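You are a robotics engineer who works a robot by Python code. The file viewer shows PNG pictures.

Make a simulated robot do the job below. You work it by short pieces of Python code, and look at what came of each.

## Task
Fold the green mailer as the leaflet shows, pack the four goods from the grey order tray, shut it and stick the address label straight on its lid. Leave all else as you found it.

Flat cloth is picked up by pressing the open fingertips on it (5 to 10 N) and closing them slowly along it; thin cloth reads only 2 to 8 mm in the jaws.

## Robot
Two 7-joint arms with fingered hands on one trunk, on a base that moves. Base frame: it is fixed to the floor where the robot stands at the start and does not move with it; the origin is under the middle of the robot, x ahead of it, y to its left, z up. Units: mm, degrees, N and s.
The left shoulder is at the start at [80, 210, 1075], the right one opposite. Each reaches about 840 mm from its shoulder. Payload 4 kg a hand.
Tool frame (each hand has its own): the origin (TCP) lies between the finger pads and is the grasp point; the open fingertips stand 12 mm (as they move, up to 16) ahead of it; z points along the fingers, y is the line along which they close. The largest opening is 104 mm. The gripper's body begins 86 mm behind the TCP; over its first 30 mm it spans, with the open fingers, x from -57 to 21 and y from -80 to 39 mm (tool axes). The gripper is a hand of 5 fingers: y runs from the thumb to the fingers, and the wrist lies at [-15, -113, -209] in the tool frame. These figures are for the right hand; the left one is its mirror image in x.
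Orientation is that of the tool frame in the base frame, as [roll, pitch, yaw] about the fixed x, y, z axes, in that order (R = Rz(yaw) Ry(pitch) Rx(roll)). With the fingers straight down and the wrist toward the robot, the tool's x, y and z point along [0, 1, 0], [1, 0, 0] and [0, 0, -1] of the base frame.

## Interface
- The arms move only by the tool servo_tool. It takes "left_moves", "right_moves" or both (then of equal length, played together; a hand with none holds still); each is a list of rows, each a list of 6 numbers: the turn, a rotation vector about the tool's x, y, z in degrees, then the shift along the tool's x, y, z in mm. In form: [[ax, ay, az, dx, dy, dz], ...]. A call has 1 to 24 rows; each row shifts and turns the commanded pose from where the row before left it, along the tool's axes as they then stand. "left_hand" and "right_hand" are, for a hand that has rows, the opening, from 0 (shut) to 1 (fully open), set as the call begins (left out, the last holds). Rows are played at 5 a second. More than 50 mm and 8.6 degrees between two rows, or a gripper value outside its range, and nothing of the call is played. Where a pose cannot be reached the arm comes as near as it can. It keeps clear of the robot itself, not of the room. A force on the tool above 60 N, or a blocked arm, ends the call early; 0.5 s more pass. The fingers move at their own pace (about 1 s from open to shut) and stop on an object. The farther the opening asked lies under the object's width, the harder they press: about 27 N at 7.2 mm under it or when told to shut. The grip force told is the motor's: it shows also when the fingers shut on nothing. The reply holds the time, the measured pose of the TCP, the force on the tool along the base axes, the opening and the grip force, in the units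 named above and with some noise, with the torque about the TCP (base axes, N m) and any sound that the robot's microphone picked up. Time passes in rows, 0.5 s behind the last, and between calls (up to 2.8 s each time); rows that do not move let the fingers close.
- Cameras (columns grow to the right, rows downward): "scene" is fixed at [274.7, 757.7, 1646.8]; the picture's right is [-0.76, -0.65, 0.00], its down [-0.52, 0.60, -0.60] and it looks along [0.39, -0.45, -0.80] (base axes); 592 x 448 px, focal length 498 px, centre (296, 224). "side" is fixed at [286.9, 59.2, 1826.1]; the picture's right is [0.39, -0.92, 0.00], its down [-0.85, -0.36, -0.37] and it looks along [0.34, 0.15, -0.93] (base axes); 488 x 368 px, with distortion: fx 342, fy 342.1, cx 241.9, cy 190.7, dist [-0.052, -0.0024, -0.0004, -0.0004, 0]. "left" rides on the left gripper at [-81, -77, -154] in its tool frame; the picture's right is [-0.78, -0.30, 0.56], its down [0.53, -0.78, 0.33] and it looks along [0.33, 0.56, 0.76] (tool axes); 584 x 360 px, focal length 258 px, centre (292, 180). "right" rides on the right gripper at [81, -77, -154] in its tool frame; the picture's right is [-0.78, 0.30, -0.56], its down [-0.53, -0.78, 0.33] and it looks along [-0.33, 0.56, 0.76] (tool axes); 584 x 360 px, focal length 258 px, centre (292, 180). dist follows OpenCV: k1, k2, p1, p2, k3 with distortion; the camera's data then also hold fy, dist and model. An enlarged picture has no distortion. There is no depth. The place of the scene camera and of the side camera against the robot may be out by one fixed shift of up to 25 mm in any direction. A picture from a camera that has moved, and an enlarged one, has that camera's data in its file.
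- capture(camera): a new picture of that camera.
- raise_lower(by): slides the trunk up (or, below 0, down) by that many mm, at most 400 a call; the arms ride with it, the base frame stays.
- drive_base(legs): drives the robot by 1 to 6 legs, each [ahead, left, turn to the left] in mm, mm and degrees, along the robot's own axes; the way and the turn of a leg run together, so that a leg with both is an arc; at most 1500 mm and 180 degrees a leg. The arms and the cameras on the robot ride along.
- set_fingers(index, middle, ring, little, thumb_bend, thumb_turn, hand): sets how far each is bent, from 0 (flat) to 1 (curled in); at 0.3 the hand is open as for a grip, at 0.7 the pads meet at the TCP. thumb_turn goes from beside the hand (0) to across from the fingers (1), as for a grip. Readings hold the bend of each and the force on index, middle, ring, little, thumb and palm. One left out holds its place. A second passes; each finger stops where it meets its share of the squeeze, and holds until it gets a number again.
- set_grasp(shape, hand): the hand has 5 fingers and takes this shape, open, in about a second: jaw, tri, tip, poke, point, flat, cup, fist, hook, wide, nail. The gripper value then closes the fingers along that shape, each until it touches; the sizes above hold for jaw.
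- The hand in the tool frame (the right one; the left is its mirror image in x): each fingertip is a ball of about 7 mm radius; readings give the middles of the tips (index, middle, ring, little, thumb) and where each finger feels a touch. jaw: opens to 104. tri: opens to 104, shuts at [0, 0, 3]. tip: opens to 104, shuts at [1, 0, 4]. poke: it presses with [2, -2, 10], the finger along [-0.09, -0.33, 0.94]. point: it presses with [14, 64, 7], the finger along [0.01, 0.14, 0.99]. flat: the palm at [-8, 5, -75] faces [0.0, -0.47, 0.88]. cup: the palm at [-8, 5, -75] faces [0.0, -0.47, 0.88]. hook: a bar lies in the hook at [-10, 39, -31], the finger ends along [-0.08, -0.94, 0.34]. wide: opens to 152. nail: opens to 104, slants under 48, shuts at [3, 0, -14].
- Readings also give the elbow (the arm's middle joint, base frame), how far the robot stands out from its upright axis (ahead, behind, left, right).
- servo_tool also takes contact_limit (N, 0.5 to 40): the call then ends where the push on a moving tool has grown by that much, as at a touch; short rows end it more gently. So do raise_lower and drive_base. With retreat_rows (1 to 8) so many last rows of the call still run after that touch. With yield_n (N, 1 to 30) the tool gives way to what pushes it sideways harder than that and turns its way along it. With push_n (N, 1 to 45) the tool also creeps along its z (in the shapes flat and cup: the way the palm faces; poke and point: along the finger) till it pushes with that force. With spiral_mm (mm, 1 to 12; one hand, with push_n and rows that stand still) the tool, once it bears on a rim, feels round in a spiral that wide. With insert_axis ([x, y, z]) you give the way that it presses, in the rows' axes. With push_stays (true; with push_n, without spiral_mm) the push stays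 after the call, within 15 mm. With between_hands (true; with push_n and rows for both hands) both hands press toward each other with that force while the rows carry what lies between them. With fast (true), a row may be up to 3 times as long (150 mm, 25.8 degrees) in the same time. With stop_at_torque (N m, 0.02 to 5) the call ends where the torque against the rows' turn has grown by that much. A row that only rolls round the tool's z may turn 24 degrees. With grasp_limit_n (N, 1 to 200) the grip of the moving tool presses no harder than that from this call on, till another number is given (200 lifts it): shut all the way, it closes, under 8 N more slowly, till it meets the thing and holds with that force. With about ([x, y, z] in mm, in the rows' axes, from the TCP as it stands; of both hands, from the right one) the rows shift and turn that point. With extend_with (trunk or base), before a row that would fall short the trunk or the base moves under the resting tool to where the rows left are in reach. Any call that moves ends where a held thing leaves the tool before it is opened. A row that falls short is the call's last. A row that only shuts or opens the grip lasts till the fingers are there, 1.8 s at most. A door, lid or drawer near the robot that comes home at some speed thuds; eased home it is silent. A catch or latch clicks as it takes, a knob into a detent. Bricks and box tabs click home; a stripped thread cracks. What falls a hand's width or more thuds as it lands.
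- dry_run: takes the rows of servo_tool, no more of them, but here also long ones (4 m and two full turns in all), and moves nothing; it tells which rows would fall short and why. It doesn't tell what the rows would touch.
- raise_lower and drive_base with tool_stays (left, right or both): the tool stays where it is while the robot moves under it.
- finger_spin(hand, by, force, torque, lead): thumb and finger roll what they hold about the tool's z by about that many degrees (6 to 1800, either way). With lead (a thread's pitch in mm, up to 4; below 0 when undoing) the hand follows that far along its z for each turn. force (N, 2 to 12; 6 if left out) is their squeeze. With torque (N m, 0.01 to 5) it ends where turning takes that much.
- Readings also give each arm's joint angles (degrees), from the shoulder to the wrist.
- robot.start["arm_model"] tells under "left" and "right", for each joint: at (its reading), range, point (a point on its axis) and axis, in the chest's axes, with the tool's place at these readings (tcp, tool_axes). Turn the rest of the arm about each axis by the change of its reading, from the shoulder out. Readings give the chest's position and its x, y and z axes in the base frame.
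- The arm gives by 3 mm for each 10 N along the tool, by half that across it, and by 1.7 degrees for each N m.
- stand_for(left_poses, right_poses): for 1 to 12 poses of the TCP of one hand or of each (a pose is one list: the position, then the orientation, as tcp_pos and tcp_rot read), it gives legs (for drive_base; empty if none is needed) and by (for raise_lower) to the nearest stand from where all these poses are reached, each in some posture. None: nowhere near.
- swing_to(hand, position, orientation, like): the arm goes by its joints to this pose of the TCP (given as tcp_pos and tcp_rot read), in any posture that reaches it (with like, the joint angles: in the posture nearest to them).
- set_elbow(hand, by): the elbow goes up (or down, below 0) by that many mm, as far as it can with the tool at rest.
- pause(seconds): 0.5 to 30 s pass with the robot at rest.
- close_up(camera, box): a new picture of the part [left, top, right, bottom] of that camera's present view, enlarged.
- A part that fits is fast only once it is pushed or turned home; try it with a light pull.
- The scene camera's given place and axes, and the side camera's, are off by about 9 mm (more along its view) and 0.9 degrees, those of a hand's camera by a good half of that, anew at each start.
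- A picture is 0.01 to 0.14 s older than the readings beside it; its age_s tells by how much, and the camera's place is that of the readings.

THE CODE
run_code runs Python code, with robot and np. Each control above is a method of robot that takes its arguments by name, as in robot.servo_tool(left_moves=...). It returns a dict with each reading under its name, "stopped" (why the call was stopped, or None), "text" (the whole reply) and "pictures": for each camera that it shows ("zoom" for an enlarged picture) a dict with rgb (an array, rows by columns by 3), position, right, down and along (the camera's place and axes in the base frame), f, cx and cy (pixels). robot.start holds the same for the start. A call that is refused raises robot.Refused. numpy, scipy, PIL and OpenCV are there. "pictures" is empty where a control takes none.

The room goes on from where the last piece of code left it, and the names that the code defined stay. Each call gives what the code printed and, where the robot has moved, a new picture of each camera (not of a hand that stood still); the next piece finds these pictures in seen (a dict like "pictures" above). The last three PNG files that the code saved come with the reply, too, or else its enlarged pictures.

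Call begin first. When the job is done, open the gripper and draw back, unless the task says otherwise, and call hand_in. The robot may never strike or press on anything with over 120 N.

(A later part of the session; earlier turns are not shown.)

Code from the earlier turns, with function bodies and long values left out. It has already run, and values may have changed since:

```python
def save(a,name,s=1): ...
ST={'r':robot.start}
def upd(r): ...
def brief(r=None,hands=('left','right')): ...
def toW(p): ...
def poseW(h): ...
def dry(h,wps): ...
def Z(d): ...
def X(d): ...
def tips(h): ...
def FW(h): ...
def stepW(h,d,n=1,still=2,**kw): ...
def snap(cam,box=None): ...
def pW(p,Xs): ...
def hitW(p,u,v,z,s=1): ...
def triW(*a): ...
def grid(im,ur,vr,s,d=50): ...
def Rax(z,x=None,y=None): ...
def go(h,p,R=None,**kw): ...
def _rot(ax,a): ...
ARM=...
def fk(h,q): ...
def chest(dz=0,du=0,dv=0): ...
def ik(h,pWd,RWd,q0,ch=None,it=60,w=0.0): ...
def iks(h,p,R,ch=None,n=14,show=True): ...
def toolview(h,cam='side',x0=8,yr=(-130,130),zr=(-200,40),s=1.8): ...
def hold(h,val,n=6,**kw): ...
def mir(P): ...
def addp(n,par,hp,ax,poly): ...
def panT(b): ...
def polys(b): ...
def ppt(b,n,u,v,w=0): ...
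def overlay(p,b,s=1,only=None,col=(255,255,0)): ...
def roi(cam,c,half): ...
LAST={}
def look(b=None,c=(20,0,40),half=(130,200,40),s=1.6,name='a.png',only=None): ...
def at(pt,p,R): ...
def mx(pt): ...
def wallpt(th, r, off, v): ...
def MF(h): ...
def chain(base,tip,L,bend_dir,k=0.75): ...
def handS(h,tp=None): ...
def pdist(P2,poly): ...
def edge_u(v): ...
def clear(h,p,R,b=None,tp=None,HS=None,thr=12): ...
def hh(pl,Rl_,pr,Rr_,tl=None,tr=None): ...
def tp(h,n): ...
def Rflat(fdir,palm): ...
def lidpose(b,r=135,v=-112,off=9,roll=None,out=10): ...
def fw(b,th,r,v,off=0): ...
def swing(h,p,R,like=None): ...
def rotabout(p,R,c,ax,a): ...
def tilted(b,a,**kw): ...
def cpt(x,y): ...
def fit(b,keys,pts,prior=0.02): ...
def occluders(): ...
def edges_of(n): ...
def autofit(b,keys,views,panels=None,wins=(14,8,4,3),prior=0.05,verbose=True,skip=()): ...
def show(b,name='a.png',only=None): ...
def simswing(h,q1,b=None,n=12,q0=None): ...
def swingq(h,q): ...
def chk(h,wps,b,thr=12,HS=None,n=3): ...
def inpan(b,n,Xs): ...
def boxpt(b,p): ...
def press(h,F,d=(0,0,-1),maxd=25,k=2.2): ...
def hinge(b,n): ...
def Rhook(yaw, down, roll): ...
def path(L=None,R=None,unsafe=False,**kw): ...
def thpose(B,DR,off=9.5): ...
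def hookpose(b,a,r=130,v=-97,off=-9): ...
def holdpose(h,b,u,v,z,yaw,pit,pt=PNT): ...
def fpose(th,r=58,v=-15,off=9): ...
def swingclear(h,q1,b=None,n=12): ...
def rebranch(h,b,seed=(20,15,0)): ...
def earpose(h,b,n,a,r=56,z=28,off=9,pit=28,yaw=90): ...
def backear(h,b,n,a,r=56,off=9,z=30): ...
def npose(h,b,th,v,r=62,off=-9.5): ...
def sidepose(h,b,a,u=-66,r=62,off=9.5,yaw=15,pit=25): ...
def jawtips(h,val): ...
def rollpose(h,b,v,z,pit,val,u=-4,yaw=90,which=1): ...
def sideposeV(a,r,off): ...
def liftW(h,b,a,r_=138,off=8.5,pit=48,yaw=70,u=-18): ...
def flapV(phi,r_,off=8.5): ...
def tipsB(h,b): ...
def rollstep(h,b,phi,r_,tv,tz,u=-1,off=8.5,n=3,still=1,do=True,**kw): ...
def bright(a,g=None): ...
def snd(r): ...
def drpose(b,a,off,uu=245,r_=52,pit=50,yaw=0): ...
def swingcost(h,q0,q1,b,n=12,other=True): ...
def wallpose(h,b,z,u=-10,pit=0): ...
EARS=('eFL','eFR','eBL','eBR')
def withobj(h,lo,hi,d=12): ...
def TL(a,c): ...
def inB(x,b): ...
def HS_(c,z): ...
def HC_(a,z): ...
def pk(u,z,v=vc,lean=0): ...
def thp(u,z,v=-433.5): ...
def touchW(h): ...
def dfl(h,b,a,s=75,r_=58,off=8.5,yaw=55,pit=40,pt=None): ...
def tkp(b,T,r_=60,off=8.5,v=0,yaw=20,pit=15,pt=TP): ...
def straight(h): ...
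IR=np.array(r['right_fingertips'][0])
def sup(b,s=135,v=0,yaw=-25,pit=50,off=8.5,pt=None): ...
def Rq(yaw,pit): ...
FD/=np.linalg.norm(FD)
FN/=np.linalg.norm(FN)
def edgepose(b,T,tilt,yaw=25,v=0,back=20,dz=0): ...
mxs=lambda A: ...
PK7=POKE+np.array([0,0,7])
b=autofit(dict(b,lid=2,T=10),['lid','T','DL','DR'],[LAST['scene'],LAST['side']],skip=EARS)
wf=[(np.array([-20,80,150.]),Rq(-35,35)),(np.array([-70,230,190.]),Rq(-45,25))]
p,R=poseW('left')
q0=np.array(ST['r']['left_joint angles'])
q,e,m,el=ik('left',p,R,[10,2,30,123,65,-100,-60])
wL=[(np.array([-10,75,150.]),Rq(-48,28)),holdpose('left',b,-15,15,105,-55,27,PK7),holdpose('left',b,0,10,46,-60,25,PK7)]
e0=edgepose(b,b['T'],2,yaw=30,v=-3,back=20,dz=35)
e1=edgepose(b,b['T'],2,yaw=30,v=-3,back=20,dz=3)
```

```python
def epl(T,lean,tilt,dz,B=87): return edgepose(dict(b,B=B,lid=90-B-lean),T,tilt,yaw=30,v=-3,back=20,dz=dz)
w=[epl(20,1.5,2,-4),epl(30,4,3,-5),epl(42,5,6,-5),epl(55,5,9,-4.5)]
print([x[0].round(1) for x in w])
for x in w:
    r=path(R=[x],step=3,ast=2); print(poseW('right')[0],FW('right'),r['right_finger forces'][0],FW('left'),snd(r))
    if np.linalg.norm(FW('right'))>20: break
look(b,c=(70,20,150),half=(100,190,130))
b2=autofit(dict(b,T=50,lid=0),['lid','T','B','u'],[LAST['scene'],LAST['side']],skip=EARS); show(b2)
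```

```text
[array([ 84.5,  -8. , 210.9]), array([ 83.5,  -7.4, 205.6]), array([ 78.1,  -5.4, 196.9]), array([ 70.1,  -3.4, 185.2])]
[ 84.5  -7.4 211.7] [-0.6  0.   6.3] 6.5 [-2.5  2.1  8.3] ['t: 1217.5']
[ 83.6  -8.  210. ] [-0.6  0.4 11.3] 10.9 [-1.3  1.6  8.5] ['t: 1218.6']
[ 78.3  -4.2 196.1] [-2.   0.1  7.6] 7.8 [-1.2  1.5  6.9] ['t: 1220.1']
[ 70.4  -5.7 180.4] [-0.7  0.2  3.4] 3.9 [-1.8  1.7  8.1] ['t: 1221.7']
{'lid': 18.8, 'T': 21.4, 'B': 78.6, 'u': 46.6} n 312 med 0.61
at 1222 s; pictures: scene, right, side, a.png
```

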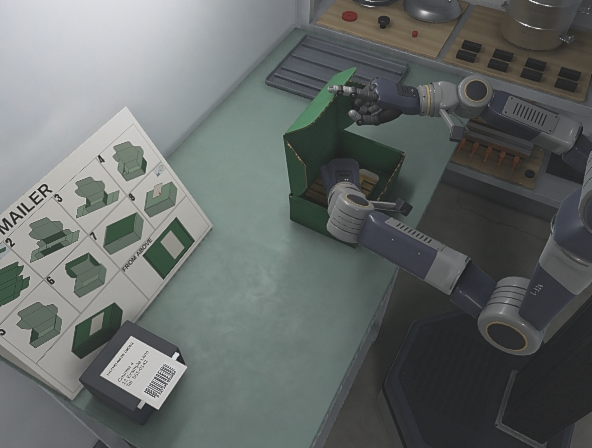

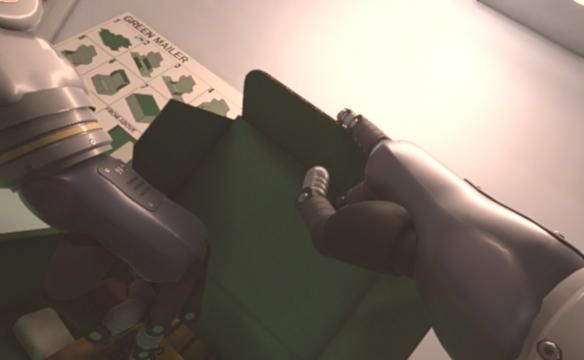

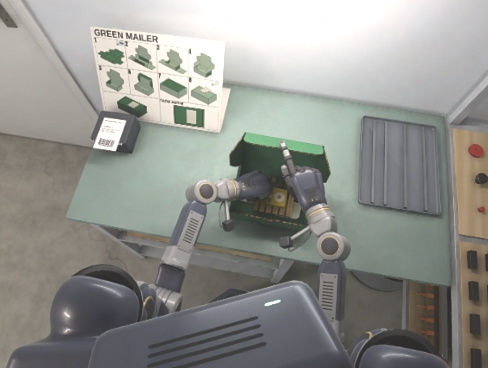

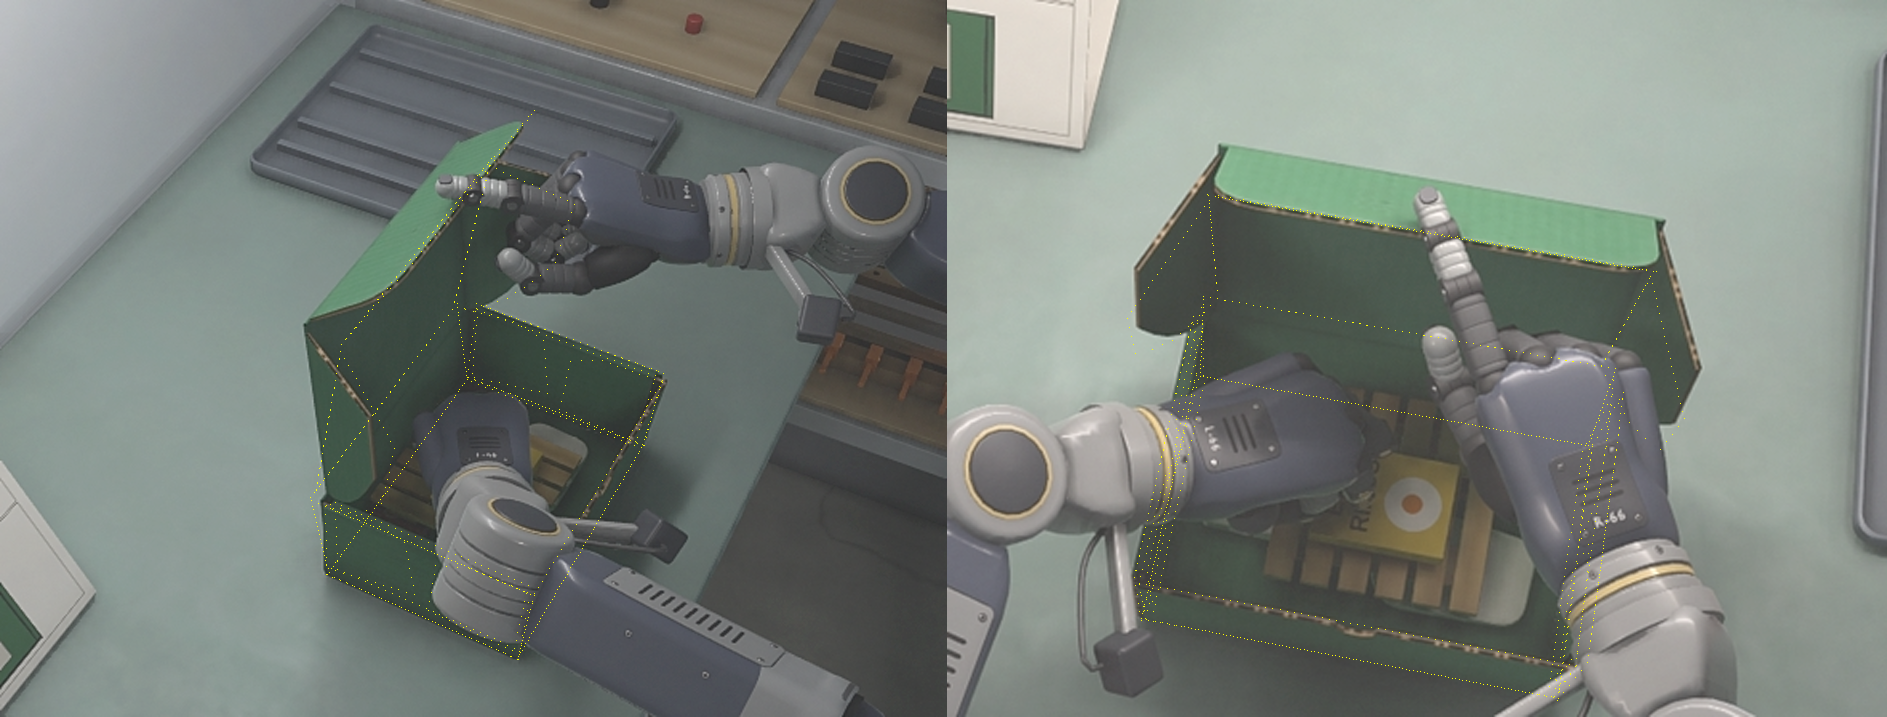

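```python
b2=autofit(dict(b,T=65,lid=-3,B=85),['lid','T','B'],[LAST['scene'],LAST['side']],skip=EARS); show(b2)
E=ppt(b2,'T',370,-3,-1); p,R=poseW('right'); e=R.T@(E-p)-IR; print(e@FD,e@FN,e[0],ST['r']['right_fingertips'][0])
```

```text
{'lid': -1.9, 'T': 57.6, 'B': 85.0} n 415 med 0.51
-13.38957072074996 -0.07811941906831653 -1.4195863643218853 [11.6, 101.4, -31.6]
at 1222 s; pictures: a.png
```

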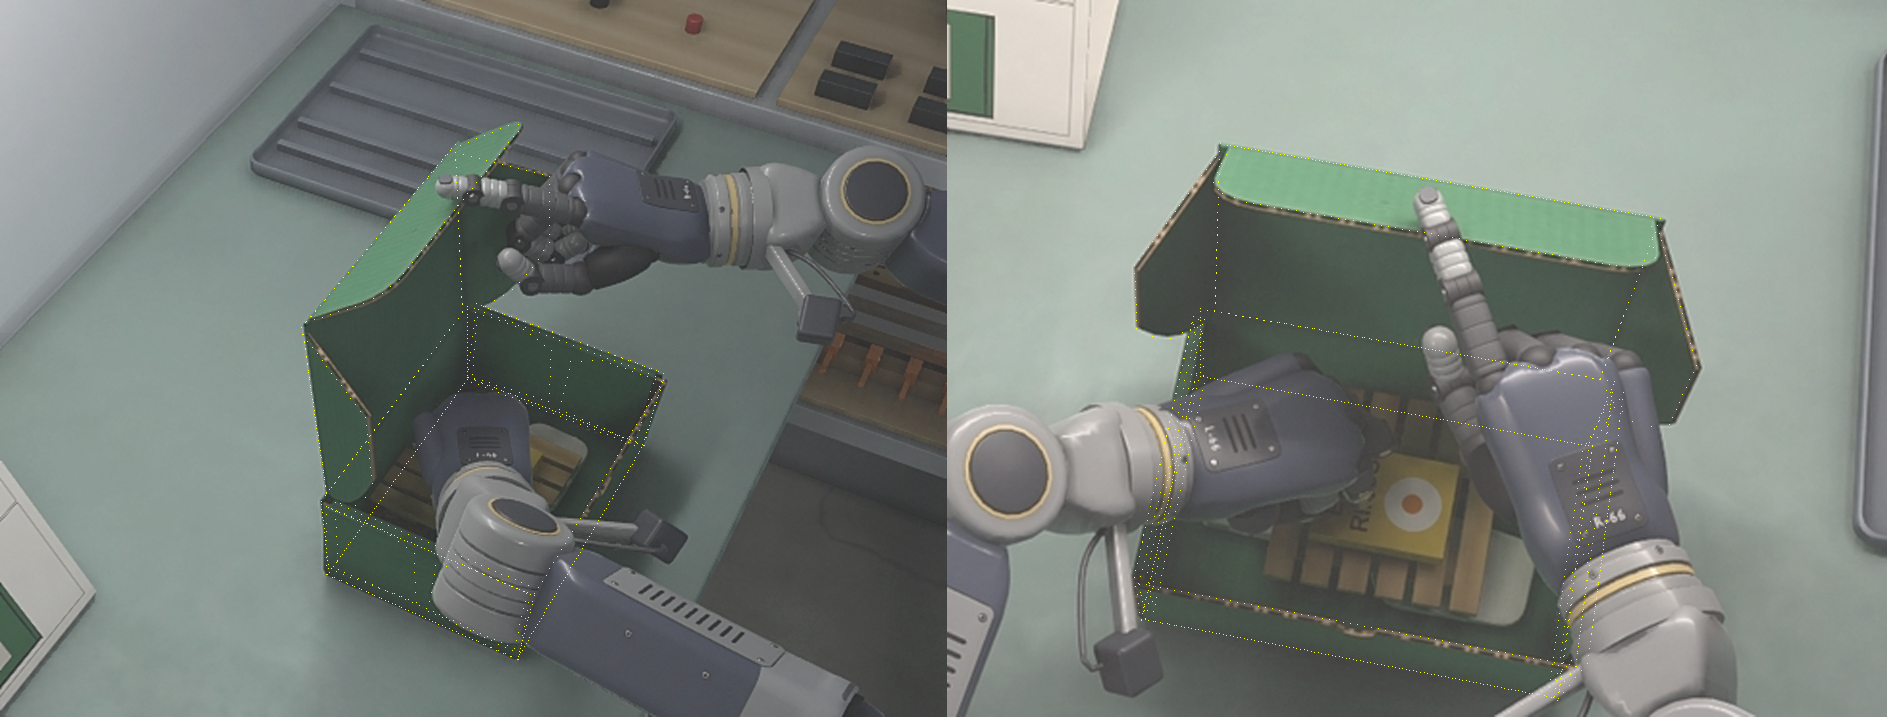

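```python
p,R=poseW('right'); E0=ppt(b2,'T',370,-3,-1)
w=[(p+ppt(dict(b2,T=T,lid=l),'T',370,-3,-1)-E0+[d,0,-1.5],R) for T,l,d in [(68,-1.9,0.5),(78,-1.5,1),(88,-1,1.5),(98,-1,2)]]
print([x[0].round(1) for x in w],hh(*poseW('left'),*w[-1]),clear('right',*w[-1],dict(b2,T=98)))
for x in w:
    r=path(R=[x],step=4,ast=2); print(poseW('right')[0],FW('right'),r['right_finger forces'][0],FW('left'))
look(b,c=(70,20,150),half=(100,190,130))
b2=autofit(dict(b2,T=98),['lid','T','B'],[LAST['scene'],LAST['side']],skip=EARS); show(b2)
```

```text
[array([ 63.7,  -5.8, 168.5]), array([ 57.9,  -5.8, 157.1]), array([ 54. ,  -5.9, 144.8]), array([ 53.7,  -5.9, 132.6])] (np.float64(26.3), 'idx1', 'th2') {'T': (-2.2, 'idx3')}
[ 62.3  -5.4 170.9] [-1.1  1.   3.7] 5.1 [-1.5  0.6  7.8]
[ 59.   -6.3 154.1] [-0.4  1.1  1.9] 2.3 [-1.6  0.6  8.5]
[ 54.3  -6.8 146.5] [-1.3 -0.8  2.1] 2.2 [-1.7  1.2  8.6]
[ 52.6  -5.4 132.2] [-1.8  0.7  2.2] 3.0 [-0.8  0.5  7.7]
{'lid': 1.9, 'T': 107.8, 'B': 83.2} n 456 med 0.61
at 1227 s; pictures: scene, right, side, a.png
```

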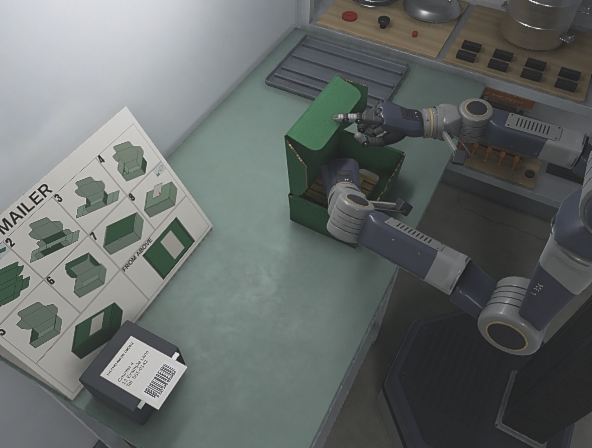

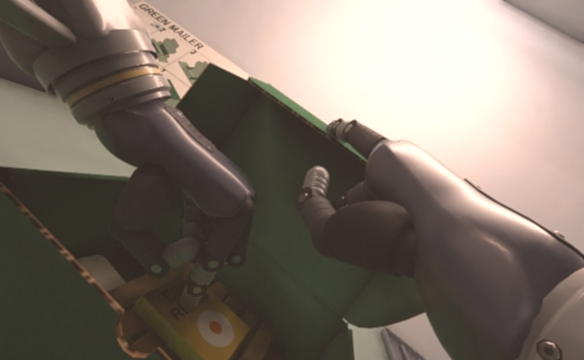

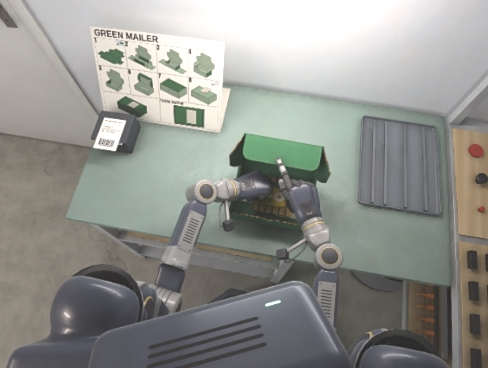

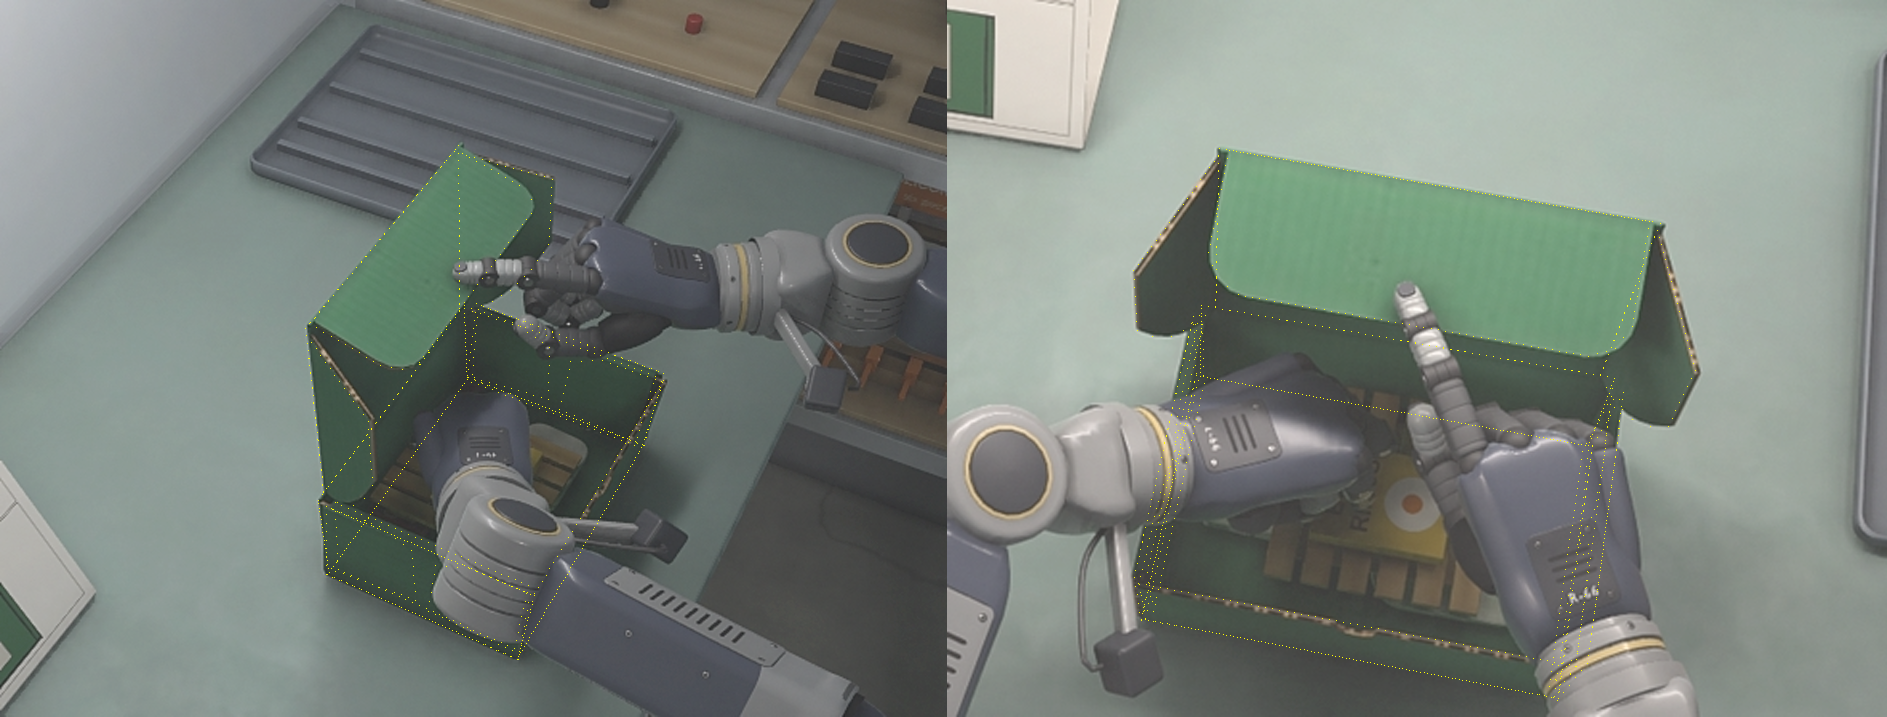

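```python
p,R=poseW('right')
r=path(R=[(p+[0,0,25],R),(p+[3,0,55],R),(p+[-50,-40,70],R),(np.array([-60,-160,180.]),Rq(45,40))],step=12); brief(r,['right'])
wL=[holdpose('left',b,0,10,50,-60,25,PK7),holdpose('left',b,-20,15,100,-55,27,PK7),(np.array([-30,90,140.]),Rq(-48,32)),(np.array([-60,215,150.]),Rq(-45,35))]
if chk('left',wL,dict(b2,T=78),thr=22,n=6):
    r=path(L=wL,step=15); brief(r,['left'])
r=upd(robot.pause(seconds=2))
look(b,c=(70,20,150),half=(100,190,130))
b2=autofit(dict(b2,T=78,lid=2,B=85),['lid','T','B','DL','DR'],[LAST['scene'],LAST['side']],skip=EARS)
b=autofit(b2,['lid','T','u','v','yaw','DL','DR'],[LAST['scene'],LAST['side']],skip=EARS,wins=(5,3)); show(b)
```

```text
R W [ -58.8 -159.2  178.8] rot [140.8  -0.4 145.7] F [-0.1 -0.1  0.3] w 50.6 ff [0.0, 0.0, 0.1, 0.1, 0.1, 0.0] j [38, -11, 4, 116, 77, -90, -74]
left every row is in reach | {}
L W [-61.1 214.6 149.8] rot [145.7  -0.1  56. ] F [0.4 0.3 0.7] w 0.0 ff [0.1, 0.0, 0.0, 0.0, 0.0, 0.0] j [20, -12, 19, 114, 74, -87, -75]
{'lid': 0.0, 'T': 71.3, 'B': 83.9, 'DL': 63.2, 'DR': 61.6} n 624 med 0.61
{'lid': 0.1, 'T': 71.2, 'u': 46.7, 'v': 22.5, 'yaw': 0.7, 'DL': 63.5, 'DR': 61.5} n 619 med 0.57
at 1240 s; pictures: scene, right, left, side, a.png
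```

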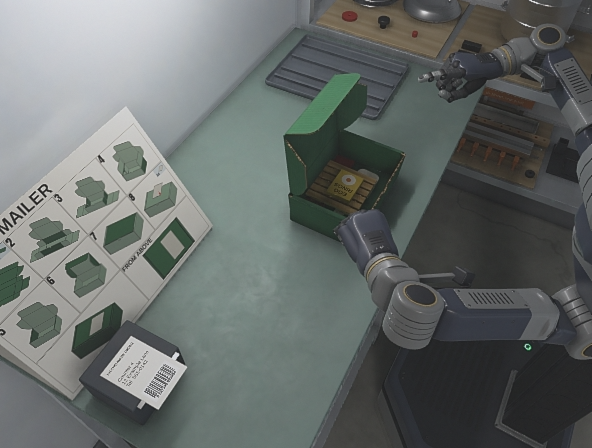

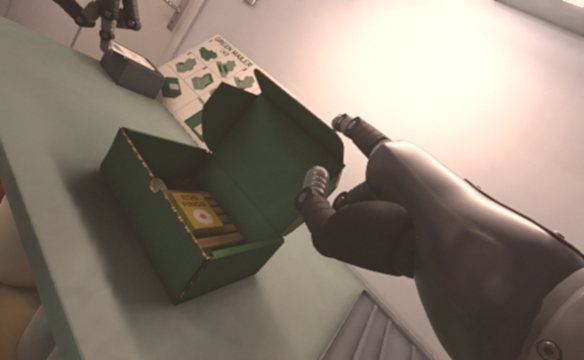

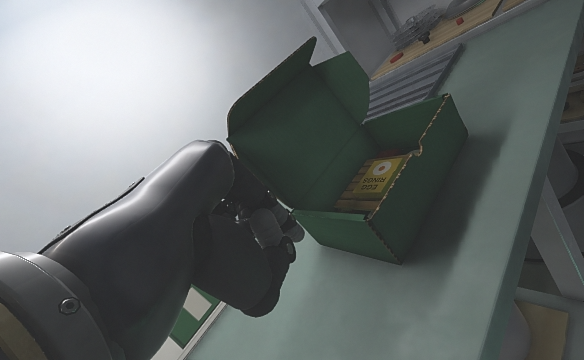

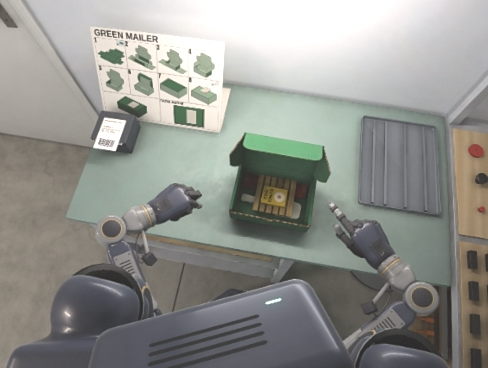

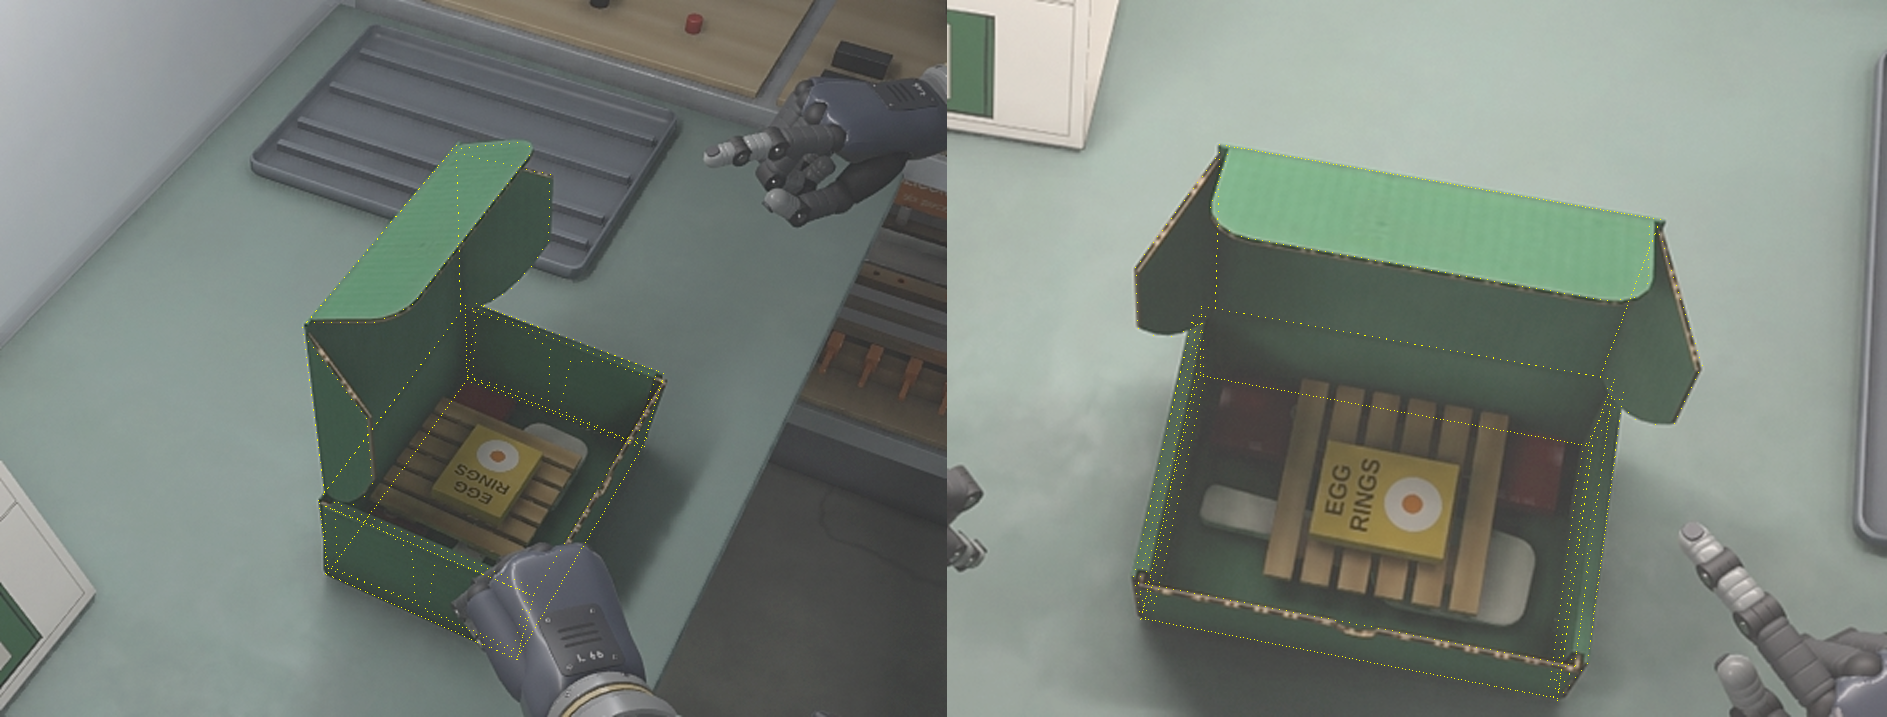

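```python
r=path(L=[(np.array([-60,260,130.]),Rq(-50,35))],step=15)
straight('left'); r=upd(robot.set_fingers(index=0,hand='left')); r=upd(robot.set_fingers(index=0,hand='right'))
IL_=np.array(r['left_fingertips'][0],float)*[-1,1,1]; IR_=np.array(r['right_fingertips'][0],float); print(IL_,IR_)
PT={'left':IL_,'right':IR_}
def both(b,a,s,r_,off,yaw,pit): return [dfl(h,b,a,s,r_,off,yaw,pit,pt=PT[h]) for h in('left','right')]
for lid,a,yaw,pit in [(0,62,50,40),(0,80,45,40),(0,100,38,40),(20,100,38,35),(40,100,38,30),(55,100,38,25)]:
    bb=dict(b,lid=lid,DL=a,DR=a); wl,wr=both(bb,a,105,48,8.5,yaw,pit)
    print(lid,a,wl[0].round(),clear('left',*wl,bb,thr=15),wr[0].round(),clear('right',*wr,bb,thr=15))
W_=[both(b,62,105,50,30,50,40),both(b,62,105,48,9,50,40),both(b,100,105,48,8.5,38,40),both(dict(b,lid=30),100,105,48,8.5,38,33),both(dict(b,lid=55),100,105,48,8.5,38,25)]
print(dry('left',[w[0] for w in W_])[:200]); print(dry('right',[w[1] for w in W_])[:200])
chk('left',[W_[0][0]],b,thr=20,n=8); chk('right',[W_[0][1]],b,thr=20,n=8)
```

```text
left [[-11.0, 93.2, -20.9], [9.8, -7.6, -56.9], [24.9, -11.0, -62.5], [37.3, -10.2, -65.8], [-18.0, 31.5, -27.1]] [0.02, 1.0, 1.0, 1.0, 1.0, 0.88]
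[ 12.1  96.6 -25.6] [ 11.7  95.6 -25.5]
0 62 [ 74. 212. 104.] {'DL': (-0.2, 'idx3')} [  78. -165.  104.] {'DR': (-0.2, 'idx3')}
0 80 [ 62. 196. 105.] {'DL': (-0.2, 'idx3')} [  67. -149.  105.] {'DR': (-0.2, 'idx3')}
0 100 [ 54. 175. 105.] {'DL': (-0.2, 'idx3')} [  58. -129.  106.] {'DR': (-0.2, 'idx3')}
20 100 [ 13. 178.  91.] {'DL': (-0.2, 'idx3')} [  17. -133.   91.] {'DR': (-0.2, 'idx3')}
40 100 [-19. 182.  66.] {'DL': (-0.2, 'idx3')} [ -14. -138.   67.] {'DR': (-0.2, 'idx3')}
55 100 [-35. 185.  45.] {'SL': (12.4, 'th3'), 'PL': (12.7, 'th3'), 'DL': (-0.2, 'idx3')} [ -31. -141.   46.] {'SR': (9.5, 'th3'), 'PR': (9.8, 'th3'), 'DR': (-0.2, 'idx3')}
every row is in reach
left fingertips at the last pose, as now bent (base frame): [[602.0, 223.0, 890.0], [516.0, 291.0, 874.0], [519.0, 307.0, 878.0], [523.0, 318.0, 881.0], [546.0, 246.0, 863.0]]
every row is in reach
right fingertips at the last pose, as now bent (base frame): [[647.0, 15.0, 890.0], [595.0, -81.0, 875.0], [603.0, -95.0, 879.0], [611.0, -104.0, 883.0], [604.0, -27.0, 864.0]]
left every row is in reach | {'DL': (17.6, 'idx3', [64.0, 235.0, 106.0])}
right every row is in reach | {'DR': (6.5, 'idx3', [50.0, -179.0, 123.0])}
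at 1248 s; pictures: scene, left, side
```

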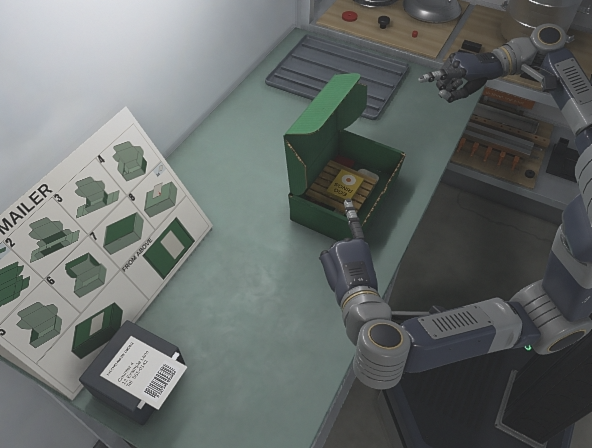

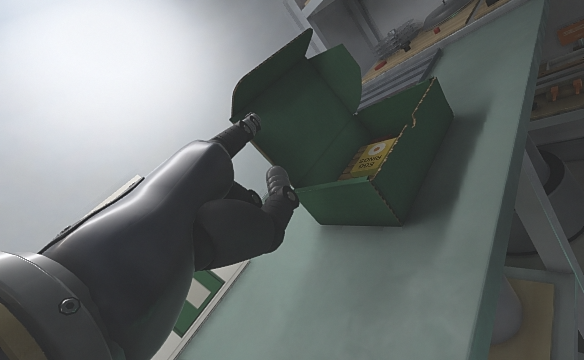

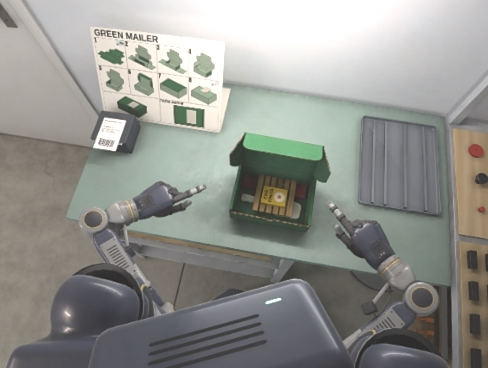

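```python
def Rfing(h,b,gam,dip,roll):
    # finger axis: forward/down by dip, turned inward by gam; roll turns the pad inward
    sg=1 if h=='left' else -1; n=np.array([0,-sg,0.]); d=np.array([np.cos(np.radians(dip)),0,-np.sin(np.radians(dip))])
    f=np.cos(np.radians(gam))*d+np.sin(np.radians(gam))*n; lat=np.cos(np.radians(gam))*n-np.sin(np.radians(gam))*d
    pal=np.array([-np.sin(np.radians(dip)),0,-np.cos(np.radians(dip))]); pal=np.cos(np.radians(roll))*pal+np.sin(np.radians(roll))*lat
    fd=np.array([0,FD[1],FD[2]]);fd/=np.linalg.norm(fd); A=np.c_[fd,FN,np.cross(fd,FN)]; B_=np.c_[f,pal,np.cross(f,pal)]
    return Z(b['yaw'])@B_@A.T
def sq(h,b,a,s,r_,off,gam,dip,roll):
    sg=1 if h=='left' else -1; n='DL' if sg>0 else 'DR'
    P=ppt(dict(b,**{n:a}),n,152+s,sg*(107+r_),-off); return at(mx(PT[h]) if sg>0 else PT[h],P,Rfing(h,b,gam,dip,roll))
for gam,roll in [(22,0),(26,10),(30,20),(36,30)]:
  for dip in (15,35,55):
    out=[]
    for lid in (0,20,40,57):
        bb=dict(b,lid=lid,DL=96,DR=96); w=sq('right',bb,96,105,48,8.5,gam,dip,roll); HS=handS('right'); keep=~np.isin(HS[1],['idx3'])
        c=clear('right',*w,bb,HS=(HS[0][keep],HS[1][keep]),thr=30); m=min(c.items(),key=lambda kv:kv[1][0]); out.append((m[0],*m[1]))
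    print(gam,roll,dip,out)
```

```text
22 0 15 [('DR', 5.9, 'idx2'), ('DR', 5.4, 'idx2'), ('DR', 4.9, 'idx2'), ('SR', -0.9, 'th3')]
22 0 35 [('DR', 5.4, 'idx2'), ('DR', 4.9, 'idx2'), ('DR', 4.3, 'idx2'), ('DR', 3.8, 'idx2')]
22 0 55 [('DR', 4.9, 'idx2'), ('DR', 4.3, 'idx2'), ('DR', 3.8, 'idx2'), ('DR', 3.4, 'idx2')]
26 10 15 [('DR', 8.0, 'idx2'), ('DR', 7.6, 'idx2'), ('DR', 7.1, 'idx2'), ('SR', 0.6, 'th3')]
26 10 35 [('DR', 7.6, 'idx2'), ('DR', 7.1, 'idx2'), ('DR', 6.5, 'idx2'), ('DR', 6.1, 'idx2')]
26 10 55 [('DR', 7.1, 'idx2'), ('DR', 6.5, 'idx2'), ('DR', 6.0, 'idx2'), ('DR', 5.6, 'idx2')]
30 20 15 [('DR', 9.9, 'idx2'), ('DR', 9.5, 'idx2'), ('DR', 9.0, 'idx2'), ('F', 3.4, 'th3')]
30 20 35 [('DR', 9.5, 'idx2'), ('DR', 9.0, 'idx2'), ('DR', 8.5, 'idx2'), ('DR', 8.1, 'idx2')]
30 20 55 [('DR', 9.0, 'idx2'), ('DR', 8.5, 'idx2'), ('DR', 8.1, 'idx2'), ('DR', 7.8, 'idx2')]
36 30 15 [('DR', 11.9, 'idx2'), ('DR', 11.6, 'idx2'), ('DR', 11.1, 'idx2'), ('SR', 7.4, 'th3')]
36 30 35 [('DR', 11.6, 'idx2'), ('DR', 11.1, 'idx2'), ('DR', 10.7, 'idx2'), ('DR', 10.4, 'idx2')]
36 30 55 [('DR', 11.1, 'idx2'), ('DR', 10.7, 'idx2'), ('DR', 10.3, 'idx2'), ('DR', 10.1, 'idx2')]
at 1248 s; pictures: none, as the robot has not moved
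```

```python
G=(30,33,25)
def sq2(b,a,s=105,r_=48,off=8.5,G=G): return [sq(h,b,a,s,r_,off,*G) for h in('left','right')]
A0=sq2(b,62,108,60,55); A1=sq2(b,62,105,48,22); A2=sq2(b,62,105,48,11)
W_=[A0,A1,A2,sq2(b,100),sq2(dict(b,lid=30),100),sq2(dict(b,lid=57),100)]
print(dry('left',[w[0] for w in W_])[:200]); print(dry('right',[w[1] for w in W_])[:200])
pr,Rr=poseW('right'); pl,Rl=poseW('left')
preR=(pr+[0,-50,0],Rr); preL=(pl+[0,0,20],Rl)
o1=chk('left',[preL,A0[0],A1[0]],b,thr=20,n=8); o2=chk('right',[preR,A0[1],A1[1]],b,thr=20,n=8)
if o1 and o2:
    r=path(L=[preL,A0[0],A1[0]],R=[preR,A0[1],A1[1]],step=18); brief(r)
look(b,c=(70,20,130),half=(110,200,120))
```

```text
every row is in reach
left fingertips at the last pose, as now bent (base frame): [[602.0, 223.0, 886.0], [495.0, 254.0, 891.0], [492.0, 270.0, 887.0], [492.0, 281.0, 882.0], [536.0, 217.0, 886.0]]
every row is in reach
right fingertips at the last pose, as now bent (base frame): [[647.0, 14.0, 886.0], [562.0, -56.0, 892.0], [564.0, -71.0, 887.0], [569.0, -83.0, 884.0], [584.0, -5.0, 888.0]]
left every row is in reach | {'DL': (14.5, 'idx3', [13.0, 179.0, 152.0])}
right every row is in reach | {'DR': (12.9, 'idx3', [18.0, -134.0, 152.0])}
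L W [ 13.4 177.9 150.5] rot [175.8  36.7  90.5] F [0.2 0.3 0.3] w 51.5 ff [0.0, 0.0, 0.0, 0.0, 0.0, 0.1] j [8, 7, 13, 107, 45, -88, -8]
R W [  19.5 -133.9  151.2] rot [175.7 -37.1 112.6] F [-0.1 -0.3 -0.2] w 50.6 ff [0.0, 0.0, 0.0, 0.0, 0.1, 0.1] j [24, 9, -4, 105, 48, -87, -8]
at 1251 s; pictures: scene, right, left, side, a.png
```

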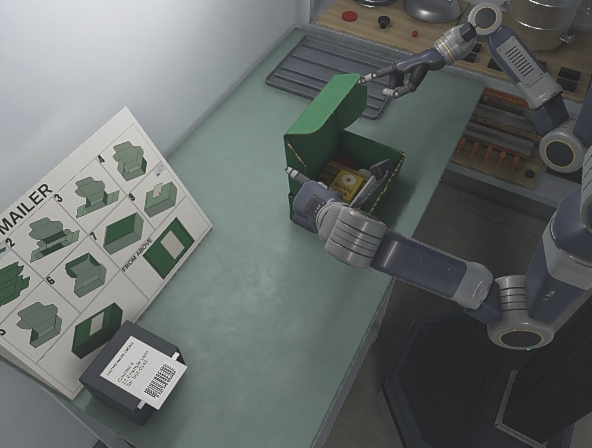

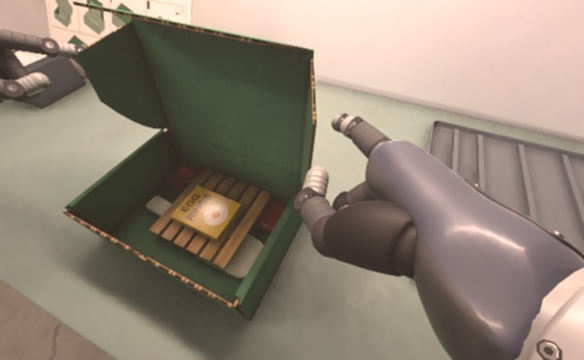

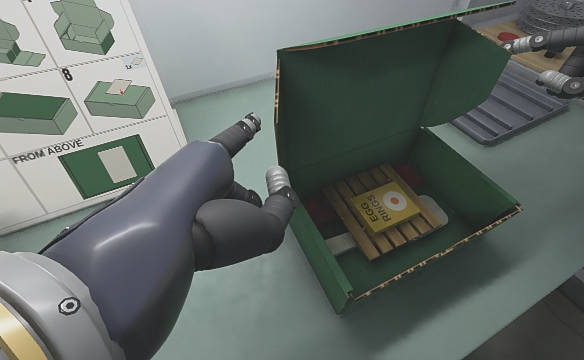

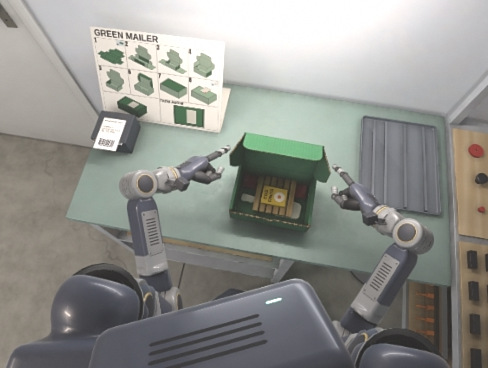

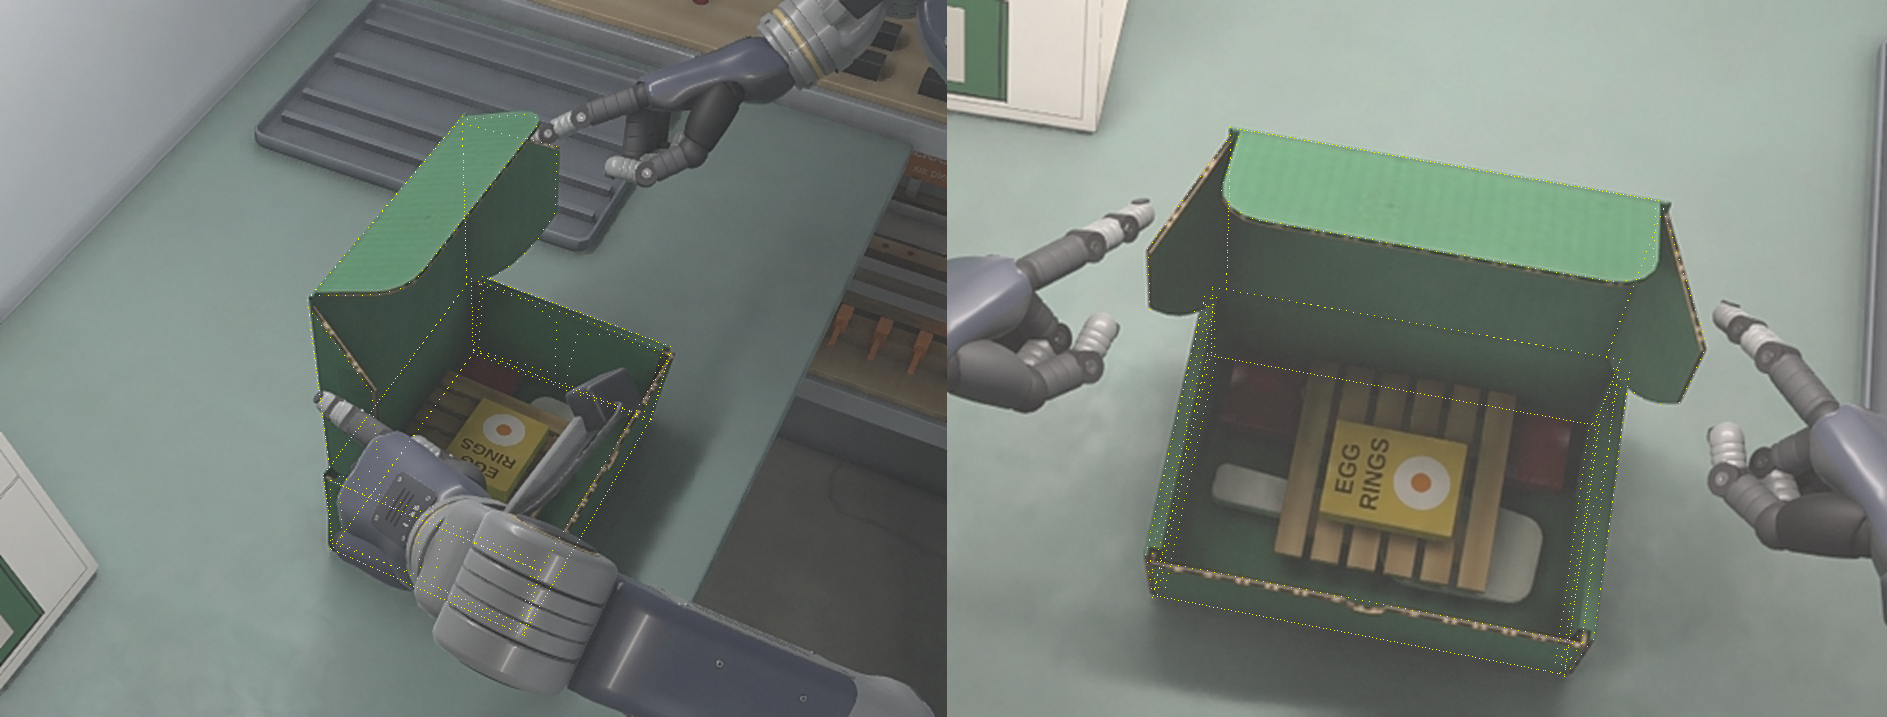

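```python
W_=[A2,sq2(b,72),sq2(b,82),sq2(dict(b,lid=1),91),sq2(dict(b,lid=2),100)]
r=path(L=[w[0] for w in W_],R=[w[1] for w in W_],step=5); brief(r)
look(b,c=(70,20,130),half=(110,200,120))
b2=autofit(dict(b,DL=94,DR=94,lid=2),['lid','DL','DR','v','u','yaw'],[LAST['scene'],LAST['side']],skip=EARS); show(b2)
print(inpan(b2,'DL',tips('left')[0]),inpan(b2,'DR',tips('right')[0]))
```

```text
L W [ -7.6 138.6 151.8] rot [175.8  36.9  91. ] F [-0.6  2.5  0. ] w 48.1 ff [1.6, 0.0, 0.0, 0.0, 0.0, 0.1] j [4, 1, 9, 113, 43, -82, -3]
R W [ -2.  -92.2 154.4] rot [175.9 -36.7 111.9] F [ 0.9 -1.5  0.4] w 52.8 ff [2.0, 0.1, 0.0, 0.0, 0.0, 0.0] j [20, 3, -7, 112, 44, -83, -3]
{'lid': 1.3, 'DL': 95.8, 'DR': 90.9, 'v': 22.6, 'u': 46.4, 'yaw': 0.7} n 541 med 0.61
[253.  159.9  -5.5] [ 260.4 -153.4   -2.4]
at 1254 s; pictures: scene, right, left, side, a.png
```

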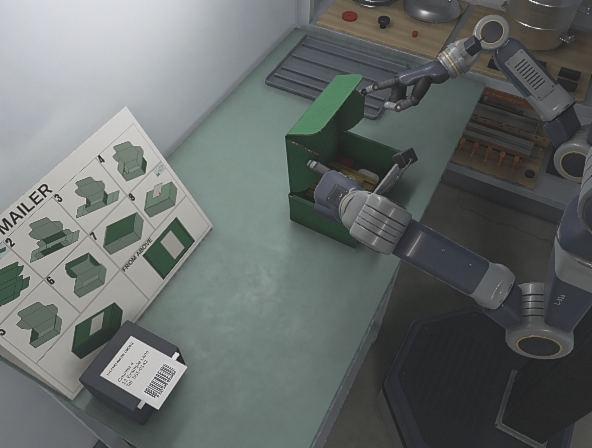

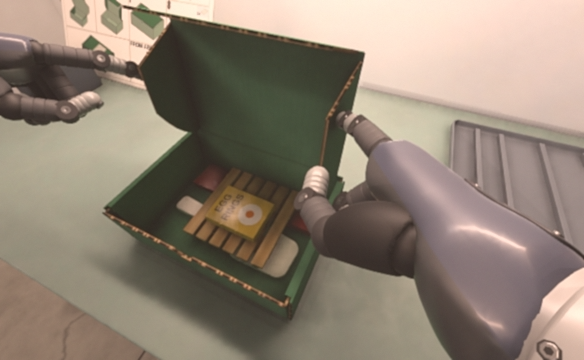

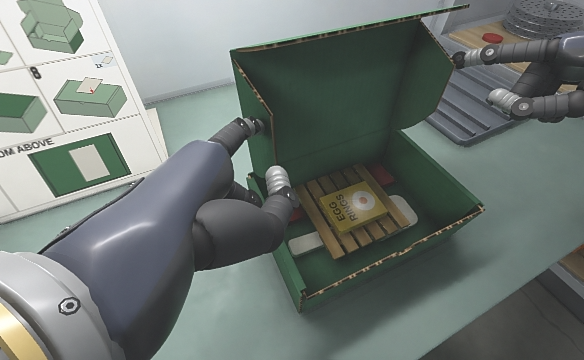

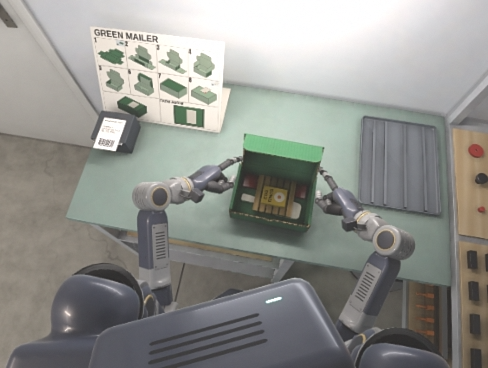

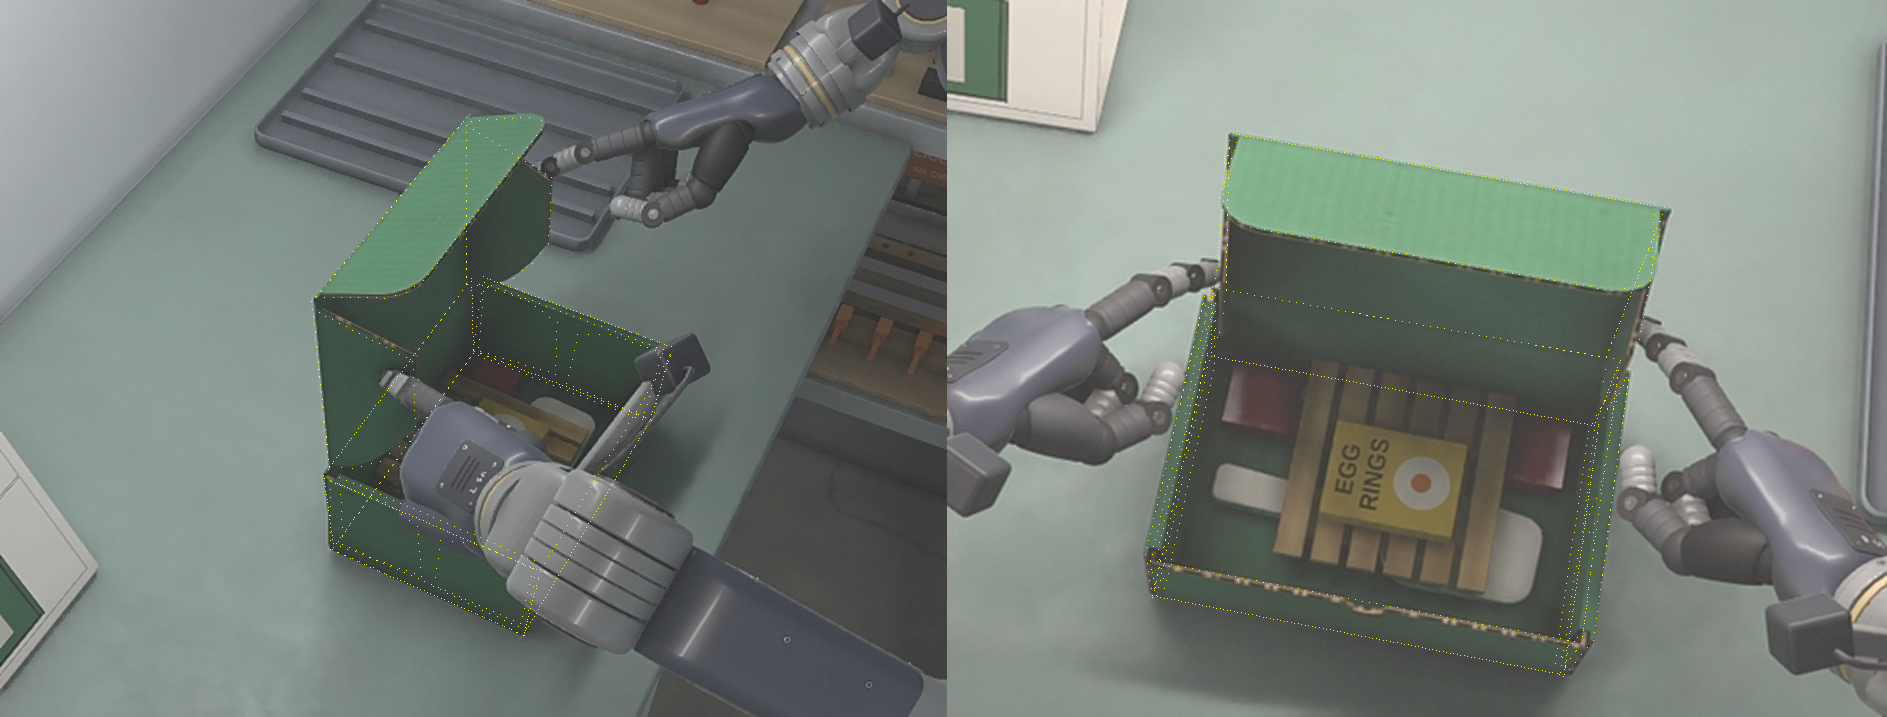

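```python
pl_=snap('left',(200,0,520,260)); pr_=snap('right',(90,0,410,300))
b3=autofit(b2,['DL','DR'],[pl_,pr_],skip=EARS,wins=(8,5,3))
b4=autofit(b3,['DL','DR','lid','u','v','yaw'],[pl_,pr_],skip=EARS,wins=(5,3))
i1=overlay(pl_,b2,2); i2=overlay(pr_,b2,2); h=min(len(i1),len(i2)); save(bright(np.hstack([i1[:h],i2[:h]]),1.5),'b.png')
```

```text
{'DL': 95.8, 'DR': 87.8} n 361 med 1.24
{'DL': 92.6, 'DR': 88.1, 'lid': -2.1, 'u': 46.5, 'v': 23.0, 'yaw': 0.4} n 478 med 0.95
at 1256 s; pictures: none, as the robot has not moved
```

View b.png

```text
The path b.png is not an absolute path, it should start with `/`. Maybe you meant /b.png?
```

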